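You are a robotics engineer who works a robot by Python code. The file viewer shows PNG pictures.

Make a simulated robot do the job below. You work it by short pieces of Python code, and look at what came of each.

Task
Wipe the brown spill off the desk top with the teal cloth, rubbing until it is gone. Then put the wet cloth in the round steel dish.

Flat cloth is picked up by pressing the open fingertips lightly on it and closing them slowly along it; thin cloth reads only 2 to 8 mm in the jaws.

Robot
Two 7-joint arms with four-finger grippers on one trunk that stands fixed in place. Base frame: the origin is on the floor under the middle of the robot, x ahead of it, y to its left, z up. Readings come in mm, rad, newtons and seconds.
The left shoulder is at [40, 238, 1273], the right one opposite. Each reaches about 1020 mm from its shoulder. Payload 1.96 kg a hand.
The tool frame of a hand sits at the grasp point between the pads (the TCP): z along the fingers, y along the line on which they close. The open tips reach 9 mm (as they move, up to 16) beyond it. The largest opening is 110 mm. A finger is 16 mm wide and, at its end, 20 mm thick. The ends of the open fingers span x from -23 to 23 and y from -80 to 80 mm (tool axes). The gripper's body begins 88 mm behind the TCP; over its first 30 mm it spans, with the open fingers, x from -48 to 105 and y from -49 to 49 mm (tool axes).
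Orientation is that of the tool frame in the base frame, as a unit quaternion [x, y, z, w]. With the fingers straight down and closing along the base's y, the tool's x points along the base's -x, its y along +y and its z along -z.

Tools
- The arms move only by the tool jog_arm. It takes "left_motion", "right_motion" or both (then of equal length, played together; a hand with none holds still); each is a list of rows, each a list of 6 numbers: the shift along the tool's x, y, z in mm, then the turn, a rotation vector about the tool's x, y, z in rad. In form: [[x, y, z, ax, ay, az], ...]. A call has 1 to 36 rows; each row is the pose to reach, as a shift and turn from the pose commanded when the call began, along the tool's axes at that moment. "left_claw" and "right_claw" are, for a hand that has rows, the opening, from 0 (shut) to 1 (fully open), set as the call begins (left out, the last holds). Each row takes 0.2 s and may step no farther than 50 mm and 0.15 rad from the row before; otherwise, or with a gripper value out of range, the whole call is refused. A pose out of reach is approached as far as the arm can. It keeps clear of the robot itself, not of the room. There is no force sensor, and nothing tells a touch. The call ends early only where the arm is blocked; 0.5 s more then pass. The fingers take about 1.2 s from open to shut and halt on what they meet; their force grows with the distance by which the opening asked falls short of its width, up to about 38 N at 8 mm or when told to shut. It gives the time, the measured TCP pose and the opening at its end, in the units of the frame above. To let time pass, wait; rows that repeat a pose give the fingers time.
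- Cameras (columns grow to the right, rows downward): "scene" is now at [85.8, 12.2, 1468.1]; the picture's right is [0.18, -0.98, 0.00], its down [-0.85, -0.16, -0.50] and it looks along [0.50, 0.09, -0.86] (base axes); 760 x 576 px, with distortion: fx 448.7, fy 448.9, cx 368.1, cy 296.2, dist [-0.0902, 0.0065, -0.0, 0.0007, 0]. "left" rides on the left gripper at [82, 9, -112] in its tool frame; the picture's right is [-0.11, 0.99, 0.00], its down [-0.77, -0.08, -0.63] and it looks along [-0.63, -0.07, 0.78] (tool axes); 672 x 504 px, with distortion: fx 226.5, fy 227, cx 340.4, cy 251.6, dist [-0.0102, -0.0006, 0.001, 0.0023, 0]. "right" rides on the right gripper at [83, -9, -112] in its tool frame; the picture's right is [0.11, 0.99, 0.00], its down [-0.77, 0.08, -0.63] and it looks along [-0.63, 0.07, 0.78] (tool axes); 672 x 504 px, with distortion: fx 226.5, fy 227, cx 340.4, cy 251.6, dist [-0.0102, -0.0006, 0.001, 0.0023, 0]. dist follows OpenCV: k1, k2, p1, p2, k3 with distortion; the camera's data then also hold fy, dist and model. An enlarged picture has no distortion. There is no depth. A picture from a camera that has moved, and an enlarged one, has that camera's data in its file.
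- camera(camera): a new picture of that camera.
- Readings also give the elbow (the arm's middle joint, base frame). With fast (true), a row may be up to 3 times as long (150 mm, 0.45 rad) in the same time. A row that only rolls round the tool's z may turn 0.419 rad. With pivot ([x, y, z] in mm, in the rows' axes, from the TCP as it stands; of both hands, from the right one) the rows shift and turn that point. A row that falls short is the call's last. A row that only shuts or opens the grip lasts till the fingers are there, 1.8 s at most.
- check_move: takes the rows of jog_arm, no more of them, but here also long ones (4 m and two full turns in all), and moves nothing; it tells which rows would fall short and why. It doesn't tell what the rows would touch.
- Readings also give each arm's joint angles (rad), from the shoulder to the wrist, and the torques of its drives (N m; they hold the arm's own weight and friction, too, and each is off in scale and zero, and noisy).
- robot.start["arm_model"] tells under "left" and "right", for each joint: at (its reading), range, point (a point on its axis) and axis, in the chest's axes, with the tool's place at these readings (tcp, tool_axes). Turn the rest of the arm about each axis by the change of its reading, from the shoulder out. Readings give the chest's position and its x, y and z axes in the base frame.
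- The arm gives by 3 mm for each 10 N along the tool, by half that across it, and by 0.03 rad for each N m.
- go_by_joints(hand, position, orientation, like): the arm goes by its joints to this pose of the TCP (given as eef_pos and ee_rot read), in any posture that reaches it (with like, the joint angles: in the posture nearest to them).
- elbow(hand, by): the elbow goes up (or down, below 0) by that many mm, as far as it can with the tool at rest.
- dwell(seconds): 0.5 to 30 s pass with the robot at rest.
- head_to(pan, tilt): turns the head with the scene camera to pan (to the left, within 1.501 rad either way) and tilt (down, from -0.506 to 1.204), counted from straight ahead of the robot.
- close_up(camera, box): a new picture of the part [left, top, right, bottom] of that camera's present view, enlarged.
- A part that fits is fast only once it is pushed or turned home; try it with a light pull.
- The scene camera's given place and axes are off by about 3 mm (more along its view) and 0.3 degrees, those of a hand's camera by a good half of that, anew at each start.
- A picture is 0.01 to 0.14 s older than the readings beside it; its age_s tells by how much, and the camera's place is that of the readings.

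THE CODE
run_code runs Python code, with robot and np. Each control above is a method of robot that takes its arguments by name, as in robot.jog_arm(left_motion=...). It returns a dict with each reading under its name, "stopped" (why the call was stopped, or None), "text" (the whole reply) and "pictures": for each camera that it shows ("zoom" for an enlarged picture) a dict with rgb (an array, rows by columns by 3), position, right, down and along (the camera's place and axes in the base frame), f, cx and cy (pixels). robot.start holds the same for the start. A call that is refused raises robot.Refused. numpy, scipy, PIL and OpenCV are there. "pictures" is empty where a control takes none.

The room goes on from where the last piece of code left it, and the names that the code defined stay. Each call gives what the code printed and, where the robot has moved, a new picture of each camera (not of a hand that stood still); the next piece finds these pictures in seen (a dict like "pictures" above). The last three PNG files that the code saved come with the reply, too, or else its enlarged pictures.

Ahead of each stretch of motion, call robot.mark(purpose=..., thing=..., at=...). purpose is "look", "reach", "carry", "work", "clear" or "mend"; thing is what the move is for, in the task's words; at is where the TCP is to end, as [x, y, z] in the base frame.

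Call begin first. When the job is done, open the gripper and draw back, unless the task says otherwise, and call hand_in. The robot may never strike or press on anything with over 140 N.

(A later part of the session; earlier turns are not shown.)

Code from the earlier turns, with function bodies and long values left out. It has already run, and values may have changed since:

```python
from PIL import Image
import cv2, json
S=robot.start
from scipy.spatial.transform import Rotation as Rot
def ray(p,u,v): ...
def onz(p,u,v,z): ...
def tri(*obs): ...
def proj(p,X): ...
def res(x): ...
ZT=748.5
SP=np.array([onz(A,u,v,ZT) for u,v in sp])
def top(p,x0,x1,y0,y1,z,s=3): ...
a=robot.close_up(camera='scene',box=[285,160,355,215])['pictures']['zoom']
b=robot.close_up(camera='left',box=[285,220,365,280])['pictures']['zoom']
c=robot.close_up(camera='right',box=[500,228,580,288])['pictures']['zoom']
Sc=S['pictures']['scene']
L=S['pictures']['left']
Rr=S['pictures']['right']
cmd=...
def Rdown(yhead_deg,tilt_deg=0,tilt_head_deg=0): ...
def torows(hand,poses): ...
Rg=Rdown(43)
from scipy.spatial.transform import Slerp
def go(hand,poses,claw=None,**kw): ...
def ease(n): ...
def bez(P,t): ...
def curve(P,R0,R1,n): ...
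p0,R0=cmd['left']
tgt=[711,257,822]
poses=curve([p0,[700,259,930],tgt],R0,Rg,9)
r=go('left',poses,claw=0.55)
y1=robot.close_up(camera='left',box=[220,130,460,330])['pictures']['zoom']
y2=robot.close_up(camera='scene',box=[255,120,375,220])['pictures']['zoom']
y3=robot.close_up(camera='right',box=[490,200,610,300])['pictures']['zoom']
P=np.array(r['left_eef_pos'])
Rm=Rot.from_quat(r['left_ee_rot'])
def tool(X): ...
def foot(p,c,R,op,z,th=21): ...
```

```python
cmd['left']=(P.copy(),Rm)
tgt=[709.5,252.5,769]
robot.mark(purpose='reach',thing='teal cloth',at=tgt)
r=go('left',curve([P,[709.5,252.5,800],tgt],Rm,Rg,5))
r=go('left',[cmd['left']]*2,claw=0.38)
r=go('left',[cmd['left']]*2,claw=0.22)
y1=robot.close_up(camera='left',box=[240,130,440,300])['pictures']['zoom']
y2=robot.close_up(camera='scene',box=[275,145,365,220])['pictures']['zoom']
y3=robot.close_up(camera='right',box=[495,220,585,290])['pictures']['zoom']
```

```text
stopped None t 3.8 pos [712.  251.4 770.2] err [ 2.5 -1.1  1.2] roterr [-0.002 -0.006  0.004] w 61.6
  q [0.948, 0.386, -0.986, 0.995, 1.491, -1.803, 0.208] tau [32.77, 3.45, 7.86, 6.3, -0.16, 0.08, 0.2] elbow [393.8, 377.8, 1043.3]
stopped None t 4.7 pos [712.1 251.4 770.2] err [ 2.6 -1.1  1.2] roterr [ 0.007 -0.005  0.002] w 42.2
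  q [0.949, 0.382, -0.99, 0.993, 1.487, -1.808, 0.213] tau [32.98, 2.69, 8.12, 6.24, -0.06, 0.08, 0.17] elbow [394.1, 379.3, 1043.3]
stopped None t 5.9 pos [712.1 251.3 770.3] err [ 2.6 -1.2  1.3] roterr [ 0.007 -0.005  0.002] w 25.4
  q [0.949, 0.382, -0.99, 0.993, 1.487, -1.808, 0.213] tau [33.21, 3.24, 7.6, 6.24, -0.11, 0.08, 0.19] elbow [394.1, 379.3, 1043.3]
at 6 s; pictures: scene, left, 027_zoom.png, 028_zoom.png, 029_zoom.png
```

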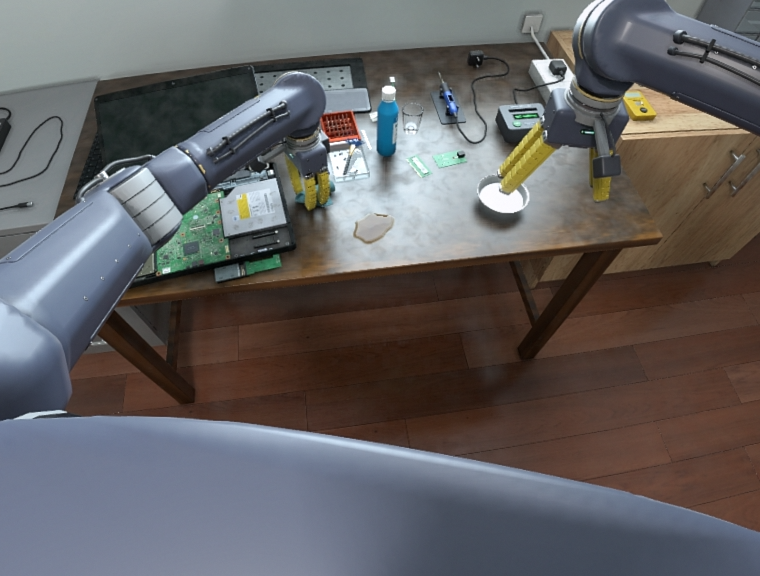

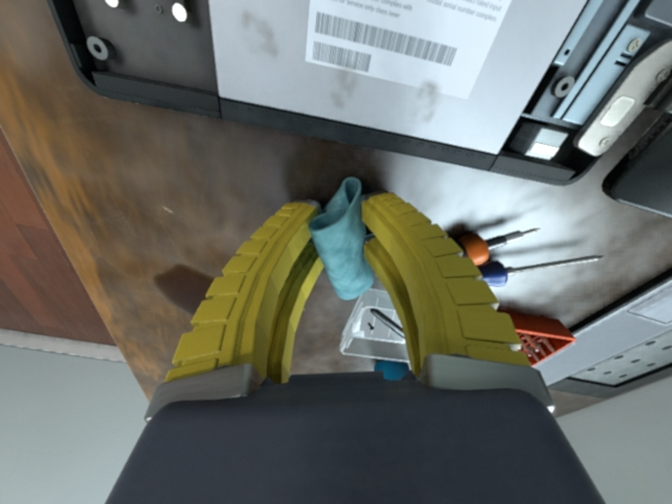

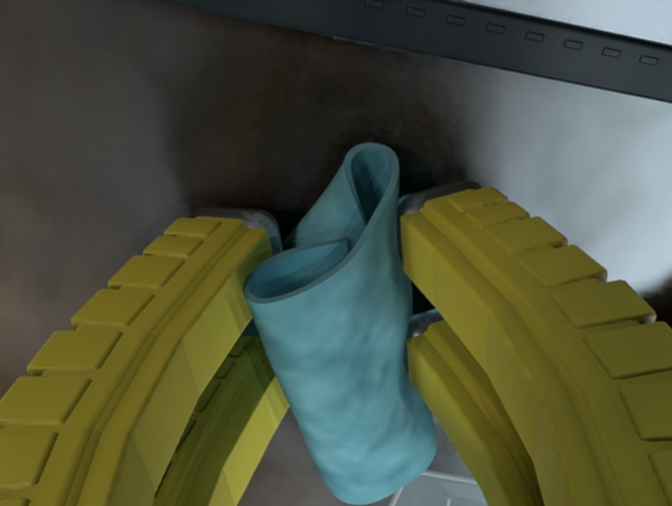

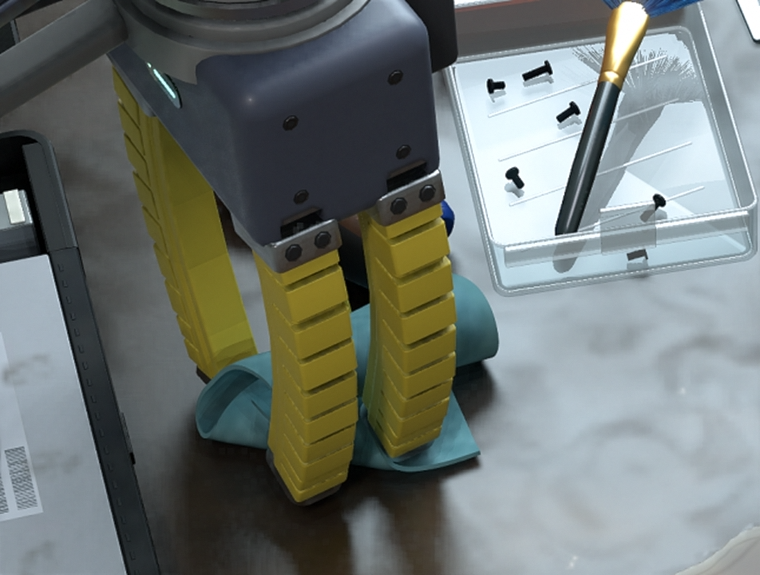

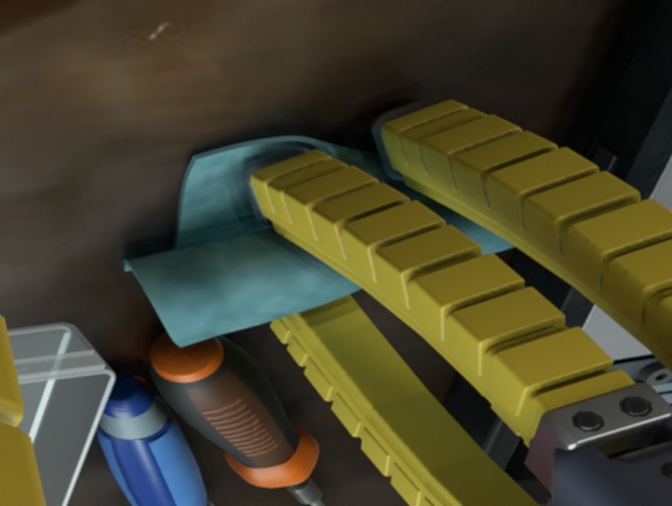

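```python
r=go('left',[cmd['left']]*2,claw=0.0)
y1=robot.close_up(camera='left',box=[240,130,440,300])['pictures']['zoom']
y2=robot.close_up(camera='scene',box=[275,155,355,220])['pictures']['zoom']
y3=robot.close_up(camera='right',box=[495,220,585,290])['pictures']['zoom']
```

```text
stopped None t 11.3 pos [712.1 251.3 770.3] err [ 2.6 -1.2  1.3] roterr [ 0.007 -0.005  0.002] w 3.1
  q [0.949, 0.382, -0.99, 0.993, 1.487, -1.808, 0.213] tau [33.71, 3.29, 7.86, 6.32, -0.06, 0.02, 0.17] elbow [394.1, 379.3, 1043.3]
at 11 s; pictures: scene, left, 032_zoom.png, 033_zoom.png, 034_zoom.png
```

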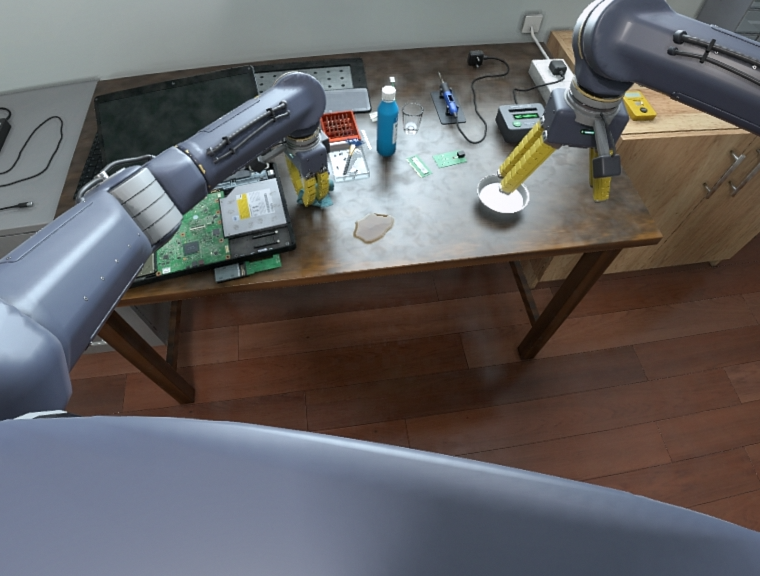

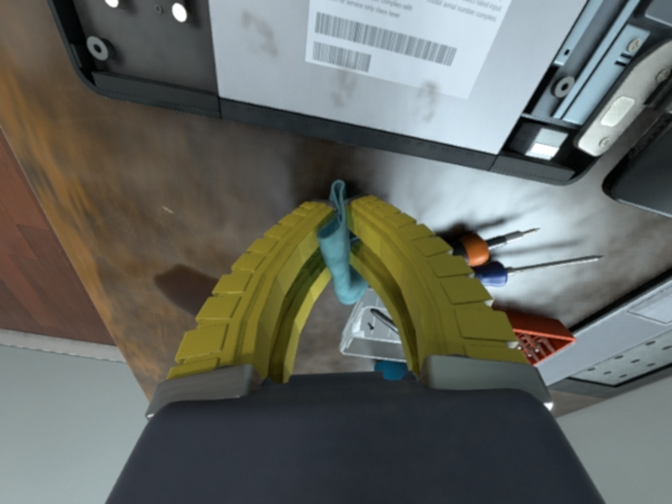

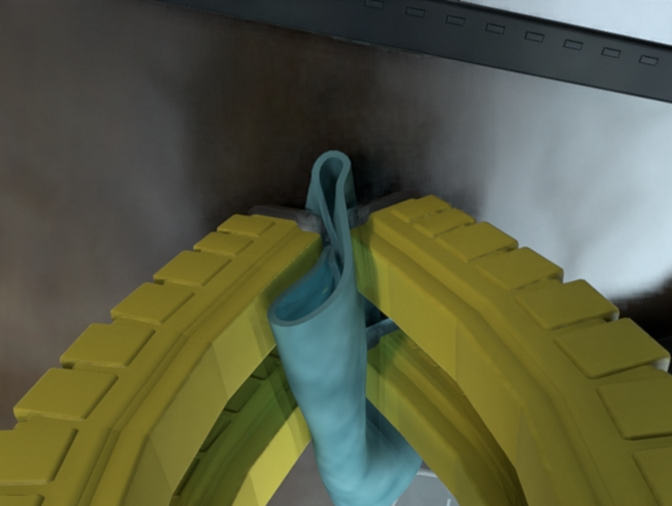

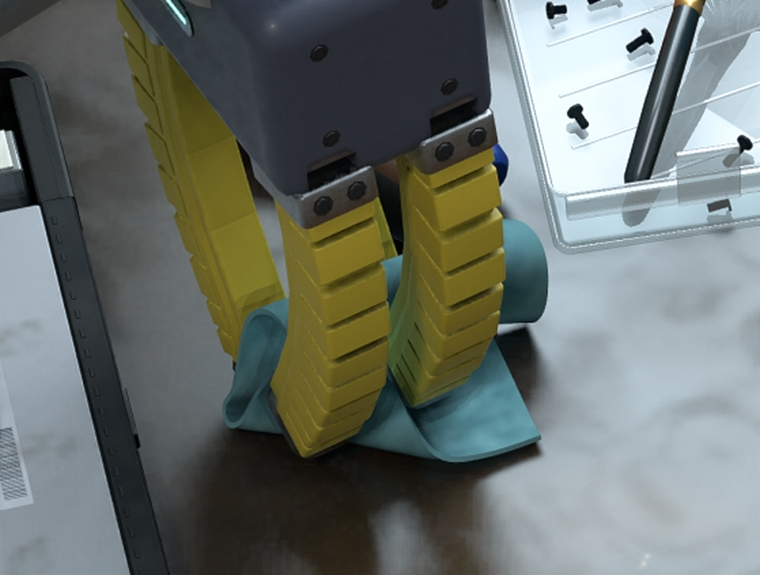

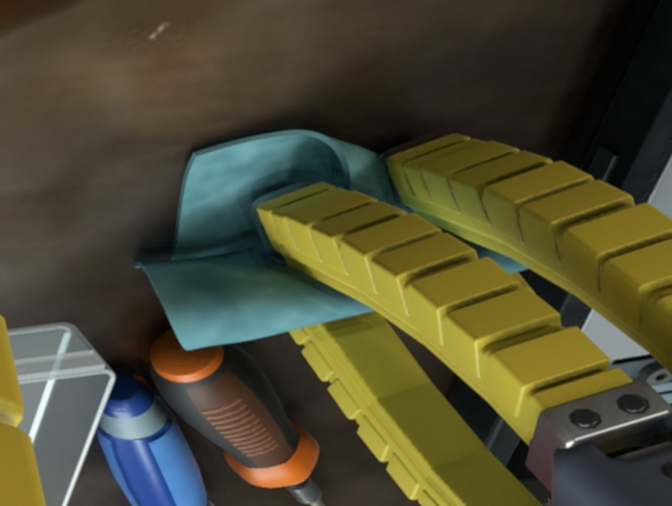

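```python
p0,R0=cmd['left']
tgt=[668,160,805]
robot.mark(purpose='carry',thing='teal cloth',at=tgt)
r=go('left',curve([p0,[700,245,825],[680,200,825],tgt],R0,Rg,8))
y1=robot.close_up(camera='left',box=[240,130,440,300])['pictures']['zoom']
u,v=proj(Sc,[668,160,785])[0]
y2=robot.close_up(camera='scene',box=[int(u-45),int(v-35),int(u+55),int(v+45)])['pictures']['zoom']
u,v=proj(Rr,[668,160,785])[0]
y3=robot.close_up(camera='right',box=[int(u-60),int(v-45),int(u+50),int(v+45)])['pictures']['zoom']
```

```text
stopped None t 13.4 pos [667.5 160.8 806.1] err [-0.5  0.8  1.1] roterr [ 0.004 -0.006  0.004] w 3.1
  q [0.935, 0.36, -1.035, 1.264, 1.573, -1.983, 0.56] tau [31.77, 0.73, 9.35, 6.77, 0.09, 0.09, 0.22] elbow [391.5, 367.2, 1035.4]
at 13 s; pictures: scene, left, 037_zoom.png, 038_zoom.png, 039_zoom.png
```

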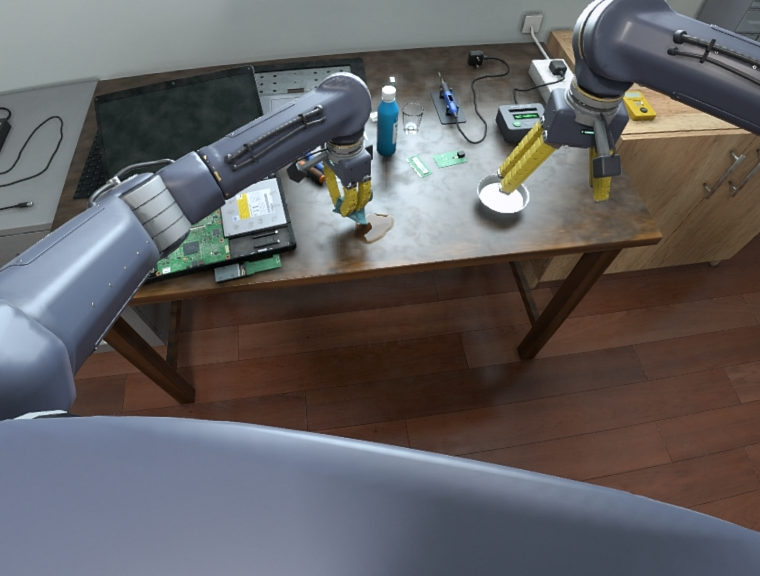

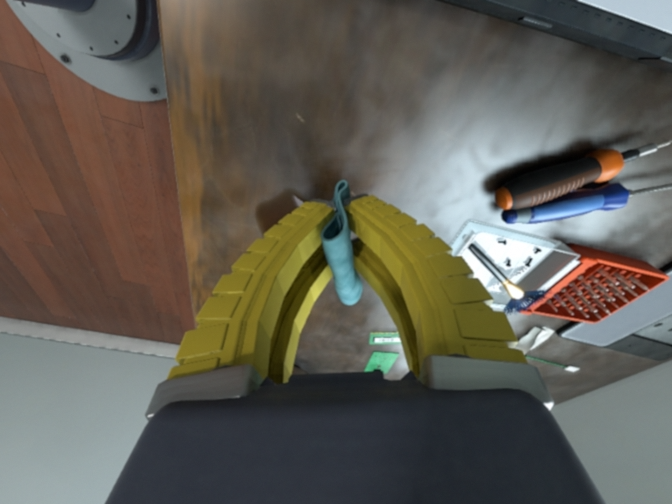

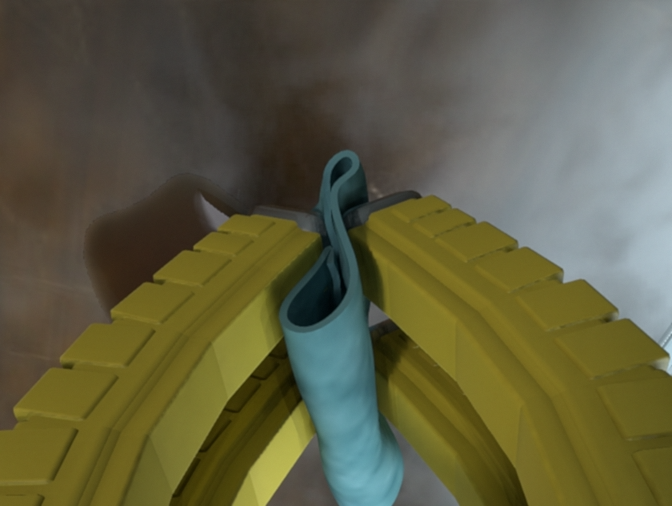

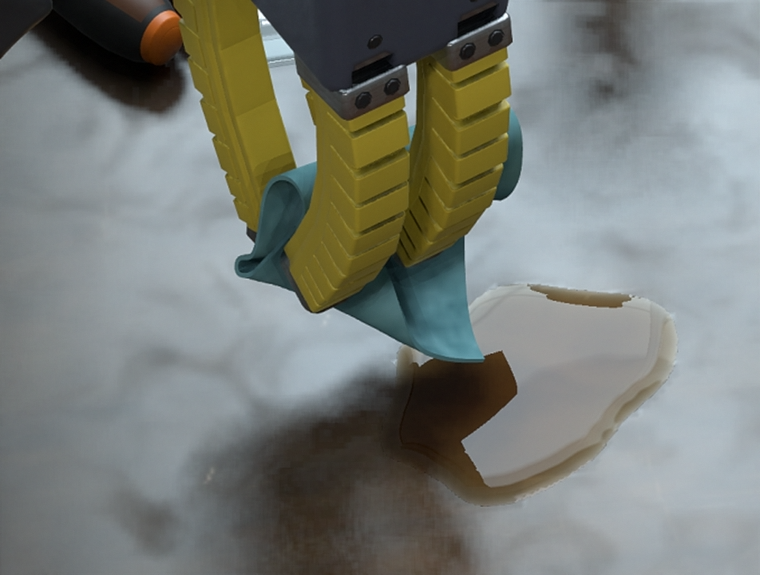

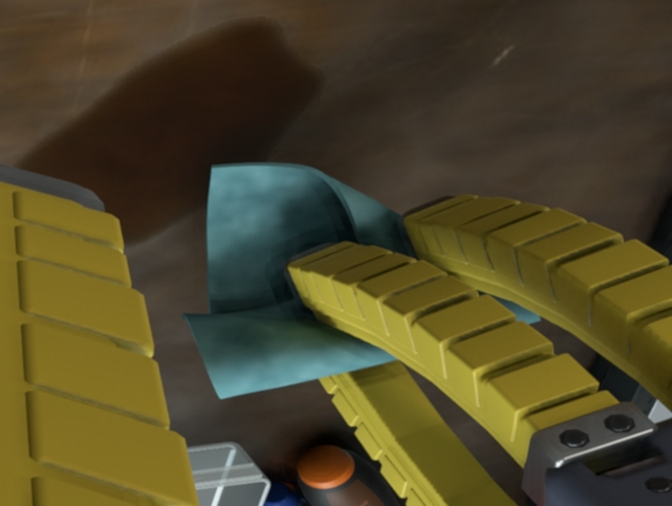

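```python
P=np.array(r['left_eef_pos']);Rm=Rot.from_quat(r['left_ee_rot'])
for n,o in {'flap corner':((y2,484,359),(y3,212,166)),
            'flap bend':((y2,425,352),(y3,305,167)),
            'near +x finger outer +x corner':((y2,313,312),(y3,452,196),(y1,256,207)),
            'near +x finger outer -x corner':((y2,352,296),(y3,409,213)),
            'near -x finger outer -x corner':((y2,455,240),(y3,296,256)),
            'far +x finger outer +x':((y2,247,233),(y1,418,192)),
            'left low':((y2,237,268),(y1,343,152)),
            'right top':((y2,503,200),(y3,185,314)),
            'far top':((y2,513,112),(y3,220,398)),
            }.items():
    X,e=tri(*o);print(n,X,e,tool(X))
```

```text
flap corner [660.3 120.1 757.9] [0.2, 0.2] [-24.7 -33.5  48. ]
flap bend [649.2 134.9 771.6] [0.7, 0.7] [ -6.3 -31.3  34.3]
near +x finger outer +x corner [642.5 165.3 789.3] [0.8, 0.7, 0.6] [ 20.4 -15.3  16.7]
near +x finger outer -x corner [648.8 155.  791.5] [0.7, 0.7] [  8.6 -17.7  14.5]
near -x finger outer -x corner [667.6 129.4 796.5] [0.8, 0.8] [-22.9 -21.5   9.5]
far +x finger outer +x [666.7 188.6 789.5] [0.0, 0.0] [20.8 18.3 16.7]
left low [648.4 187.4 795.2] [0.6, 0.6] [32.5  4.2 10.9]
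right top [698.4 121.8 783.3] [0.9, 0.9] [-49.6  -4.4  22.8]
far top [705.7 120.5 813.5] [2.5, 2.5] [-55.5   0.3  -7.3]
at 13 s; pictures: none, as the robot has not moved
```

```python
U=np.array([np.cos(np.radians(43)),np.sin(np.radians(43)),0]);V=np.array([-U[1],U[0],0])
C0=np.array([660,108,0.])
Rw=Rdown(43,6,70)
PAD=np.array([-15,-16,16.7])
def W(u,v,h,R=None):
    R=Rw if R is None else R
    return (C0+u*U+v*V+[0,0,ZT+h]-R.apply(PAD),R)
def stroke(a,b,n,h):
    return [W(*(np.array(a)+(np.array(b)-np.array(a))*np.array([(1-np.cos(np.pi*k/n))/2,k/n])),h) for k in range(1,n+1)]
p0,R0=cmd['left']
h=2.0
st=W(42,38,h)[0]
poses=curve([p0,(p0+st)/2+[0,0,-8],st],R0,Rw,5)
poses+=stroke((42,38),(-38,38),5,h)+stroke((-38,38),(42,22),5,h)+stroke((42,22),(-38,12),5,h)+stroke((-38,12),(42,0),5,h)
print(robot.check_move(left_motion=torows('left',poses))['text'])
robot.mark(purpose='work',thing='brown spill',at=list(map(float,poses[-1][0].round(1))))
r=go('left',poses)
def look():
    y1=robot.close_up(camera='left',box=[200,120,460,320])['pictures']['zoom']
    y2=robot.close_up(camera='scene',box=[320,180,430,265])['pictures']['zoom']
    y3=robot.close_up(camera='right',box=[440,170,560,260])['pictures']['zoom']
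    return y1,y2,y3
y1,y2,y3=look()
```

```text
every row is in reach
stopped None t 18.9 pos [693.2 154.2 771.9] err [ 1.6 -2.6  2.6] roterr [ 0.003 -0.002  0.002] w 3.1
  q [0.949, 0.267, -1.08, 1.086, 1.419, -1.899, 0.476] tau [32.21, 0.24, 7.49, 6.42, -0.27, -0.01, 0.14] elbow [399.0, 328.1, 1033.5]
at 19 s; pictures: scene, left, 043_zoom.png, 044_zoom.png, 045_zoom.png
```

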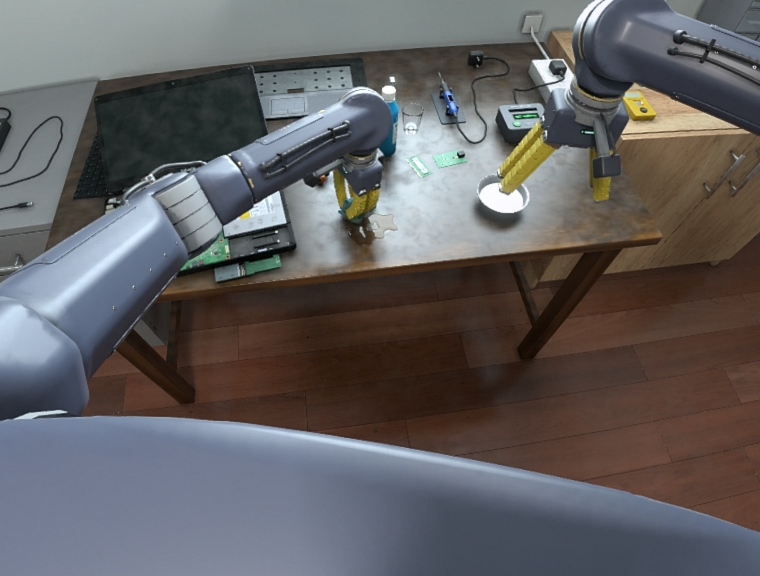

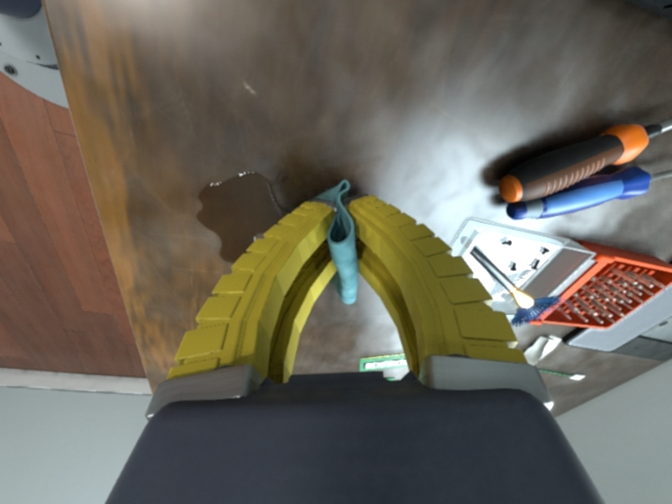

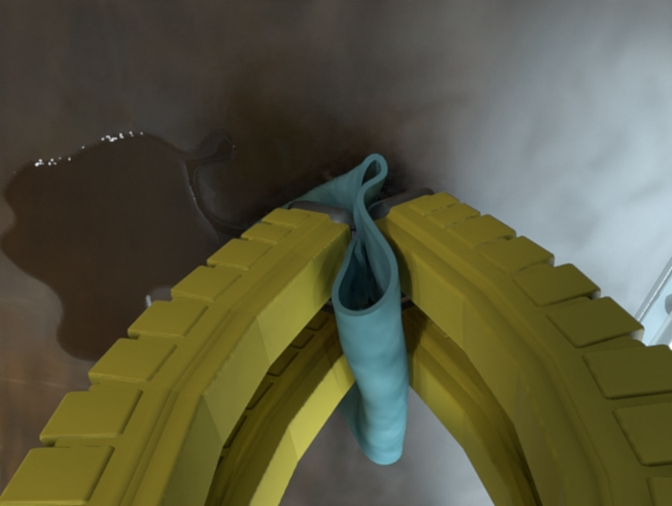

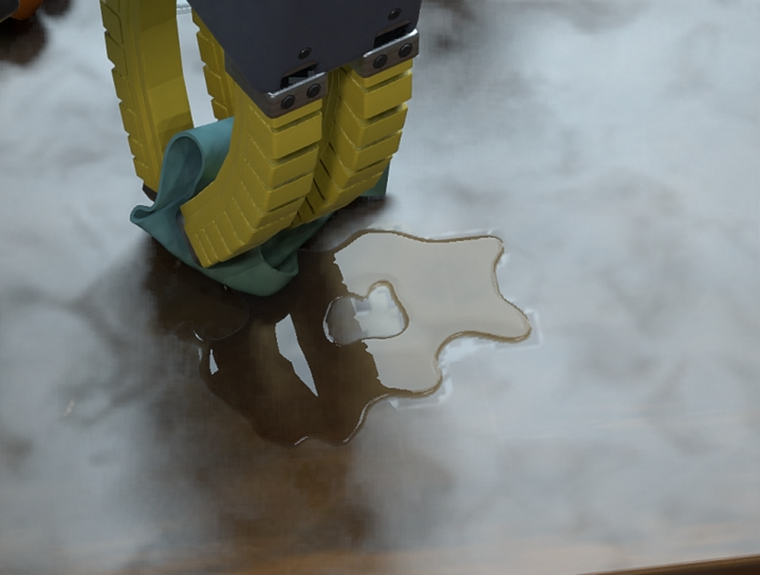

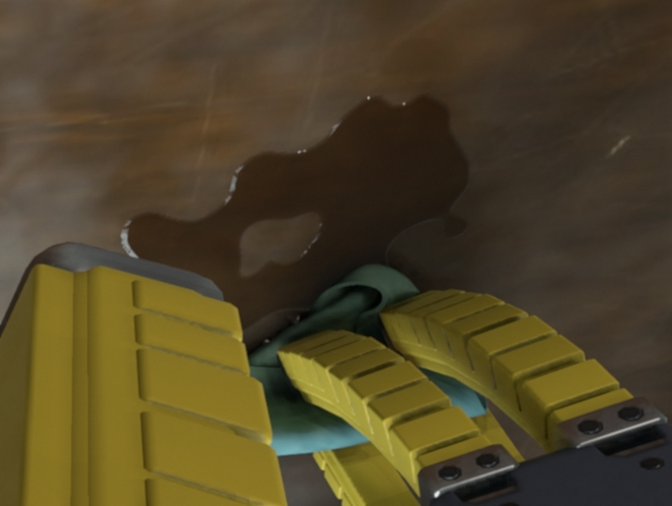

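```python
def maps(y1,y2,y3,x0=570,x1=760,y0=10,y1_=210):
    ims=[top(p,x0,x1,y0,y1_,ZT+0.5,s=3) for p in (y2,y3,y1)]
    for im in ims:
        pts=np.stack([(y1_-SP[:,1])*3,(x1-SP[:,0])*3],1).astype(np.int32)
        cv2.polylines(im,[pts],True,(255,0,0),1)
    Image.fromarray(np.concatenate(ims,1)).save('t1.png')
maps(y1,y2,y3)
P=np.array(r['left_eef_pos']);Rm=Rot.from_quat(r['left_ee_rot'])
print('pad',P+Rm.apply(PAD))
for s in[(-15,16),(15,16),(15,-16)]:print(s,P+Rm.apply([*s,16.7]))
z=robot.close_up(camera='scene',box=[330,190,395,240])
```

```text
pad [692.44719935 134.12230515 753.02648786]
(-15, 16) [715.74084575 155.84449124 756.11722706]
(15, 16) [695.20180474 177.66283676 757.56898228]
(15, -16) [671.90815834 155.94065067 754.47824308]
at 20 s; pictures: t1.png
```

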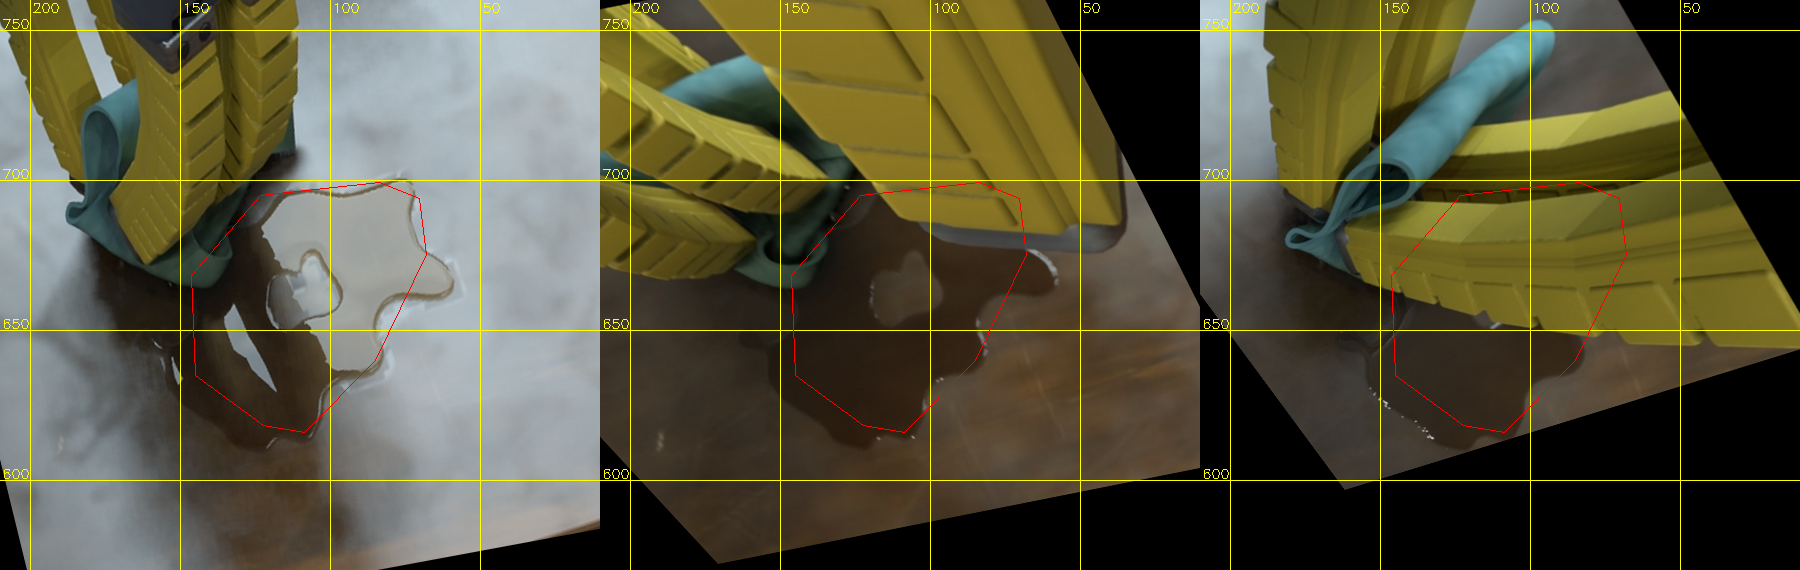

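```python
h=1.0
pts=[(42,0),(-40,-10),(40,-22),(-38,-34),(28,-46),(-25,-52)]
poses=[]
for a_,b_ in zip(pts[:-1],pts[1:]): poses+=stroke(a_,b_,7,h)
robot.mark(purpose='work',thing='brown spill',at=list(map(float,poses[-1][0].round(1))))
r=go('left',poses)
y1,y2,y3=look()
```

```text
stopped None t 27.4 pos [678.3  71.4 767.9] err [ 0.3 -1.7 -0.4] roterr [ 0.004 -0.005  0.005] w 3.1
  q [0.948, 0.141, -1.103, 1.058, 1.391, -1.93, 0.586] tau [32.31, -2.17, 7.57, 6.93, -0.23, -0.01, 0.09] elbow [408.8, 268.6, 1023.6]
at 27 s; pictures: scene, left, 049_zoom.png, 050_zoom.png, 051_zoom.png
```

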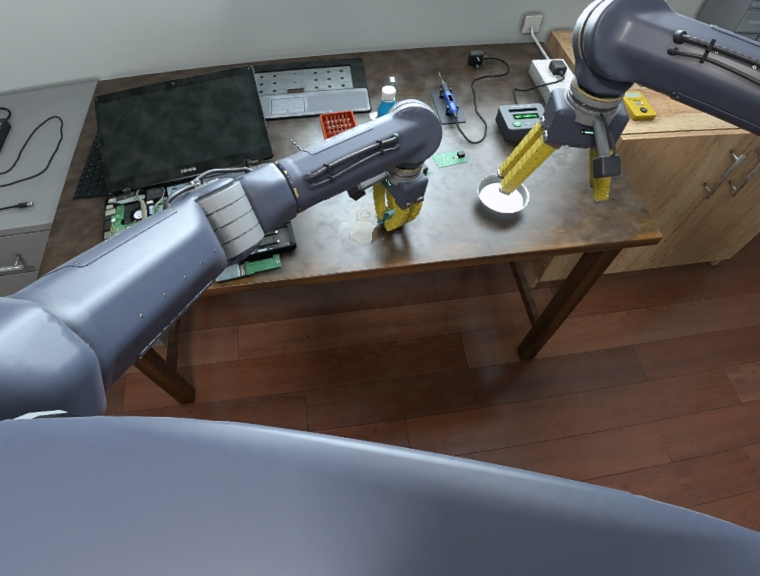

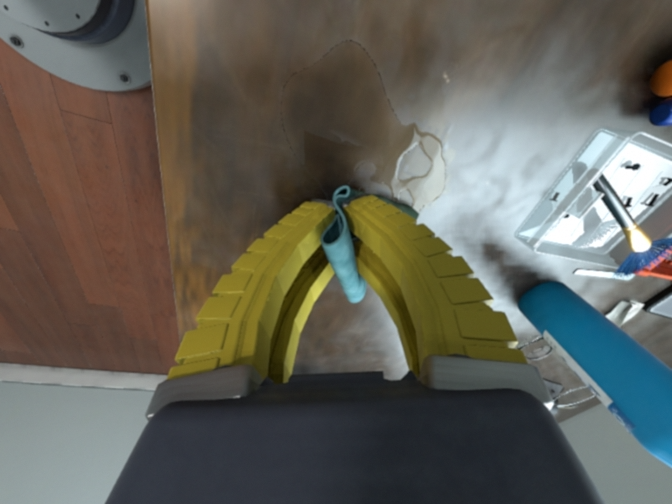

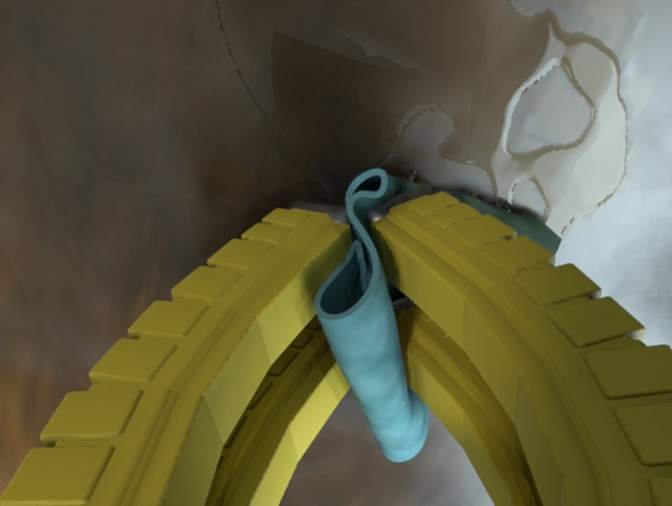

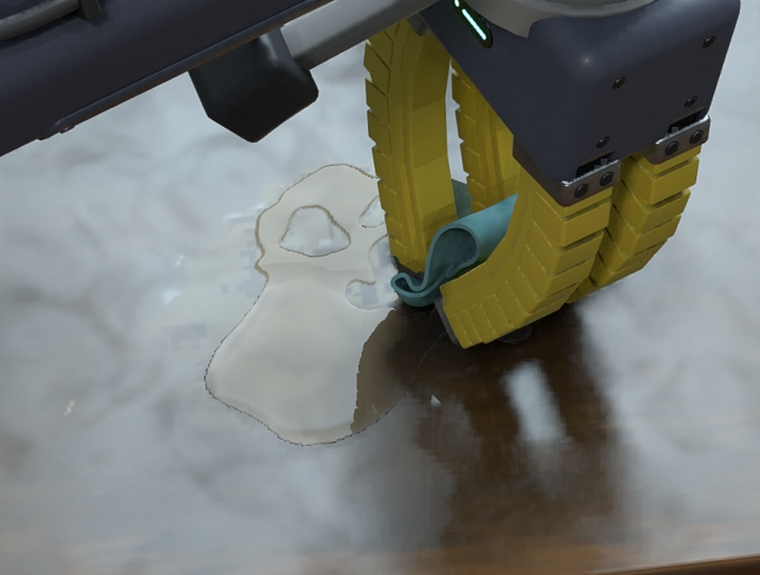

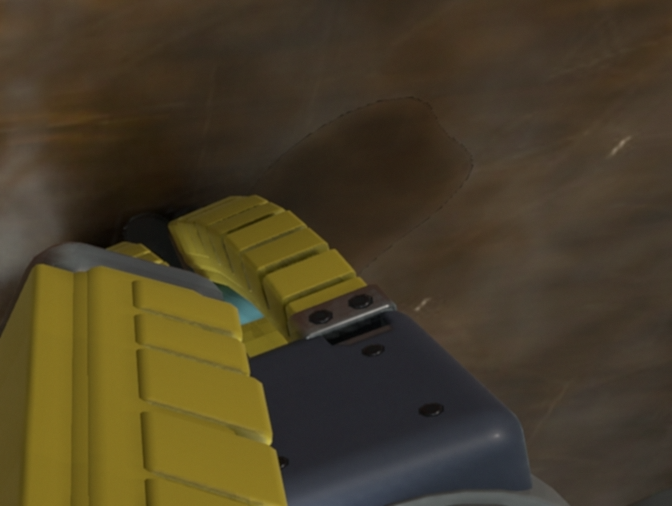

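```python
def maps(y1,y2,y3,x0=570,x1=770,y0=10,y1_=210):
    ims=[top(p,x0,x1,y0,y1_,ZT+0.5,s=3) for p in (y2,y3,y1)]
    for im in ims:
        px=lambda X:(int((y1_-X[1])*3),int((x1-X[0])*3))
        for u in(-50,0,50):
            for v in(-50,0,50):
                q=px(C0+u*U+v*V);cv2.circle(im,q,2,(255,0,0),-1);cv2.putText(im,f'{u},{v}',q,0,.4,(255,0,0),1)
    Image.fromarray(np.concatenate(ims,1)).save('t1.png')
maps(seen['left'],y2,y3)
```

```text
at 27 s; pictures: t1.png
```

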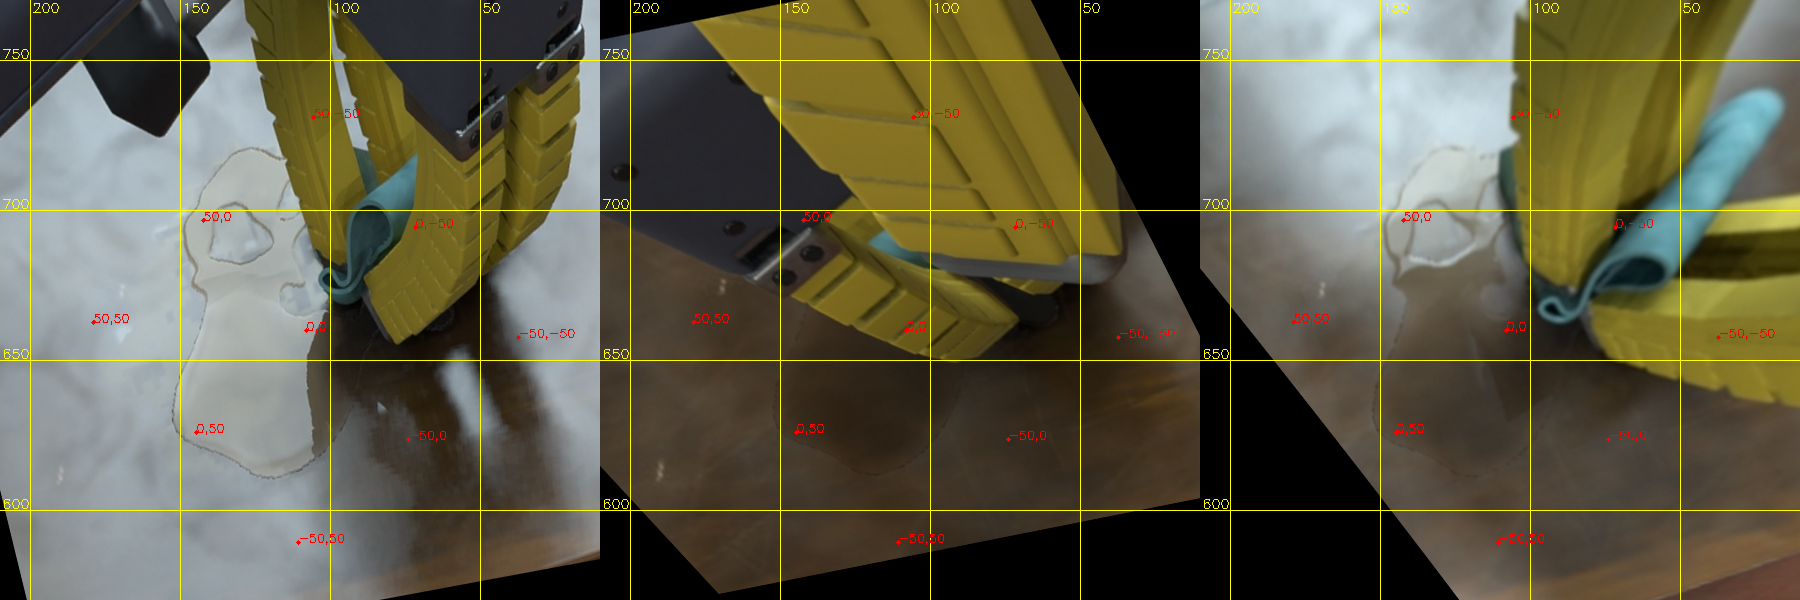

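```python
Rold=Rw
Rw=Rdown(43,2,133);PAD=np.array([-15,0,16.7])
h=1.8
pts=[(-9,-52),(58,-42),(-45,-30),(66,-16),(-45,-4),(64,8)]
poses=[]
for a_,b_ in zip(pts[:-1],pts[1:]): poses+=stroke(a_,b_,7,h)
sl=Slerp([0,1],Rot.concatenate([Rold,Rw]))
for k in range(6):
    s=(k+1)/7;R=sl(s);pc=poses[k][0]+Rw.apply(PAD)
    poses[k]=(pc-R.apply(PAD)+[0,0,(1-s)*1.0],R)
robot.mark(purpose='work',thing='brown spill',at=list(map(float,poses[-1][0].round(1))))
r=go('left',poses)
pts=[(64,8),(-48,20),(50,30),(-48,42),(35,52),(-35,60)]
poses=[]
for a_,b_ in zip(pts[:-1],pts[1:]): poses+=stroke(a_,b_,7,h)
robot.mark(purpose='work',thing='brown spill',at=list(map(float,poses[-1][0].round(1))))
r=go('left',poses)
y1,y2,y3=look()
```

```text
stopped None t 34.7 pos [692.9 166.4 768.5] err [ 1.4 -1.6  1. ] roterr [ 0.006 -0.007  0.001] w 3.1
  q [0.939, 0.274, -1.011, 1.033, 1.471, -1.901, 0.389] tau [32.74, 0.68, 7.54, 7.26, -0.17, 0.06, 0.18] elbow [399.6, 332.4, 1031.3]
stopped None t 42.3 pos [584.7 136.4 768.1] err [ 1.  -2.1  0.6] roterr [ 0.009 -0.01  -0.001] w 3.1
  q [0.819, 0.401, -1.091, 1.497, 1.559, -2.042, 0.77] tau [28.75, 1.11, 9.1, 6.93, -0.07, 0.0, 0.16] elbow [356.2, 382.7, 995.1]
at 42 s; pictures: scene, left, 055_zoom.png, 056_zoom.png, 057_zoom.png
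```

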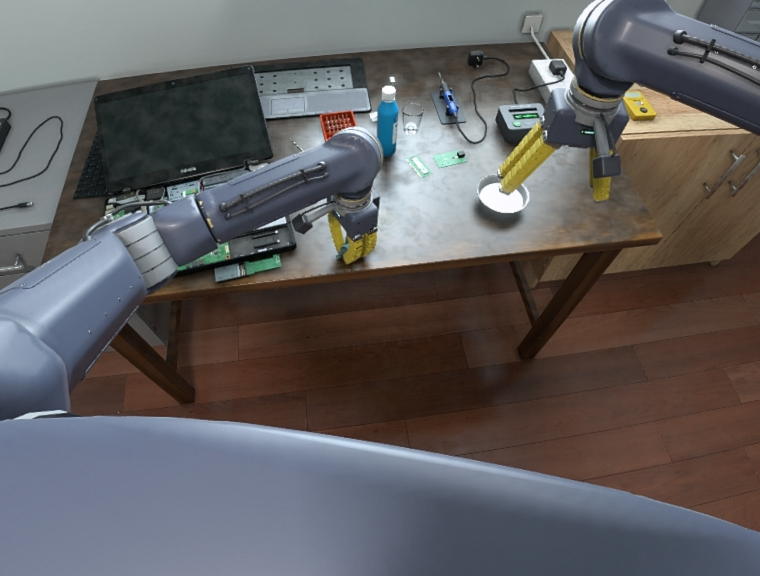

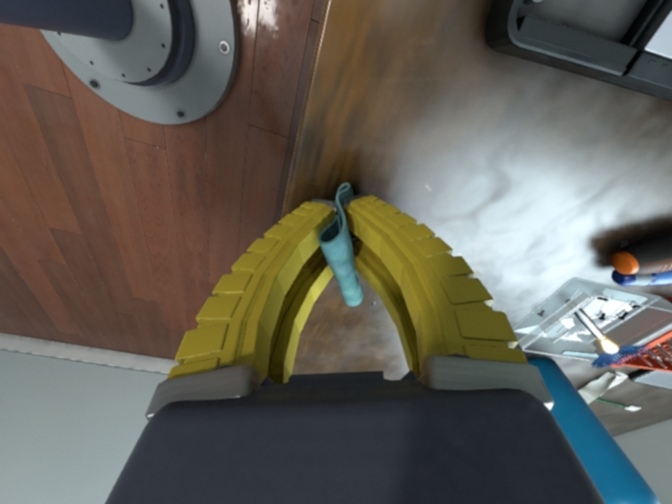

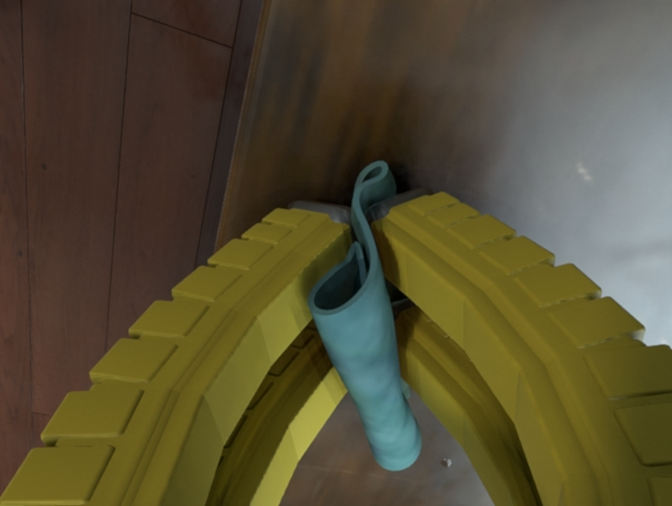

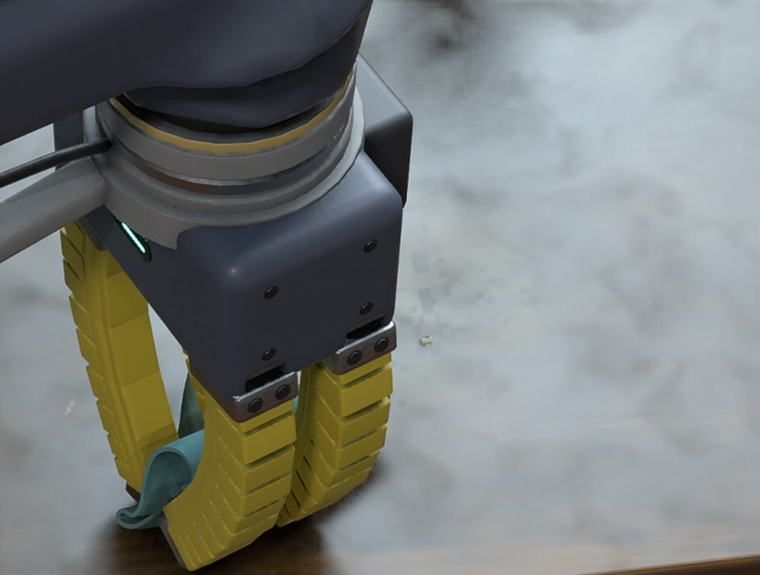

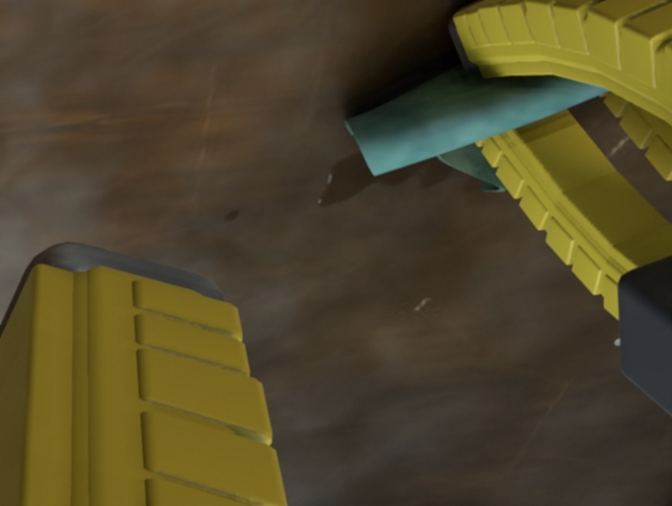

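```python
print(onz(y3,345,180,ZT),onz(y3,232,215,ZT),onz(y2,425,341,ZT),onz(y2,500,280,ZT))
maps(seen['left'],y2,y3)
```

```text
[639.67050622 116.37882846 748.5       ] [657.37961252  89.1103235  748.5       ] [656.29580658  89.68028163 748.5       ] [683.88166168  71.00405014 748.5       ]
at 42 s; pictures: t1.png
```

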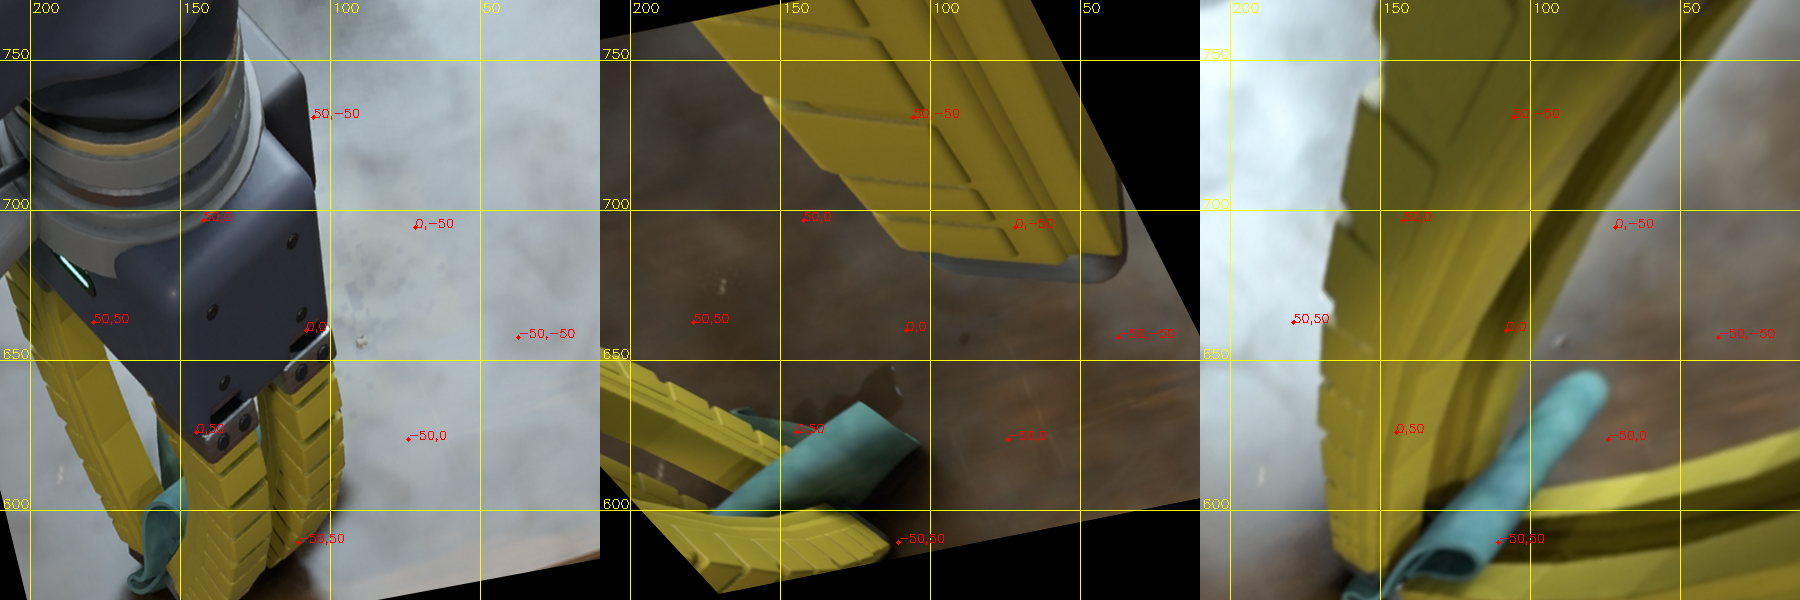

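```python
h=1.3
pts=[(-35,60),(40,48),(-42,36),(48,25),(-44,14),(58,3)]
poses=[]
for a_,b_ in zip(pts[:-1],pts[1:]): poses+=stroke(a_,b_,7,h)
robot.mark(purpose='work',thing='brown spill',at=list(map(float,poses[-1][0].round(1))))
r=go('left',poses)
pts=[(58,3),(-44,-10),(58,-22),(-42,-36),(45,-50),(-35,-68)]
poses=[]
for a_,b_ in zip(pts[:-1],pts[1:]): poses+=stroke(a_,b_,7,h)
robot.mark(purpose='work',thing='brown spill',at=list(map(float,poses[-1][0].round(1))))
r=go('left',poses)
y1=robot.close_up(camera='left',box=[220,10,500,220])['pictures']['zoom']
y2=robot.close_up(camera='scene',box=[320,180,430,265])['pictures']['zoom']
y3=robot.close_up(camera='right',box=[440,170,560,260])['pictures']['zoom']
```

```text
stopped None t 49.6 pos [690.4 157.  766.6] err [-0.1 -3.3 -0.4] roterr [ 0.006 -0.007 -0.001] w 2.8
  q [0.937, 0.265, -1.023, 1.04, 1.473, -1.899, 0.407] tau [32.6, 1.11, 7.51, 6.28, -0.18, 0.08, 0.13] elbow [399.5, 327.0, 1033.2]
stopped None t 57.1 pos [673.   43.3 766.4] err [ 2.  -1.6 -0.6] roterr [ 0.009 -0.008 -0.001] w 2.8
  q [0.942, 0.094, -1.061, 0.997, 1.431, -1.923, 0.548] tau [32.69, -2.69, 7.03, 6.92, 0.06, 0.05, 0.04] elbow [407.5, 250.6, 1025.9]
at 57 s; pictures: scene, left, 061_zoom.png, 062_zoom.png, 063_zoom.png
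```

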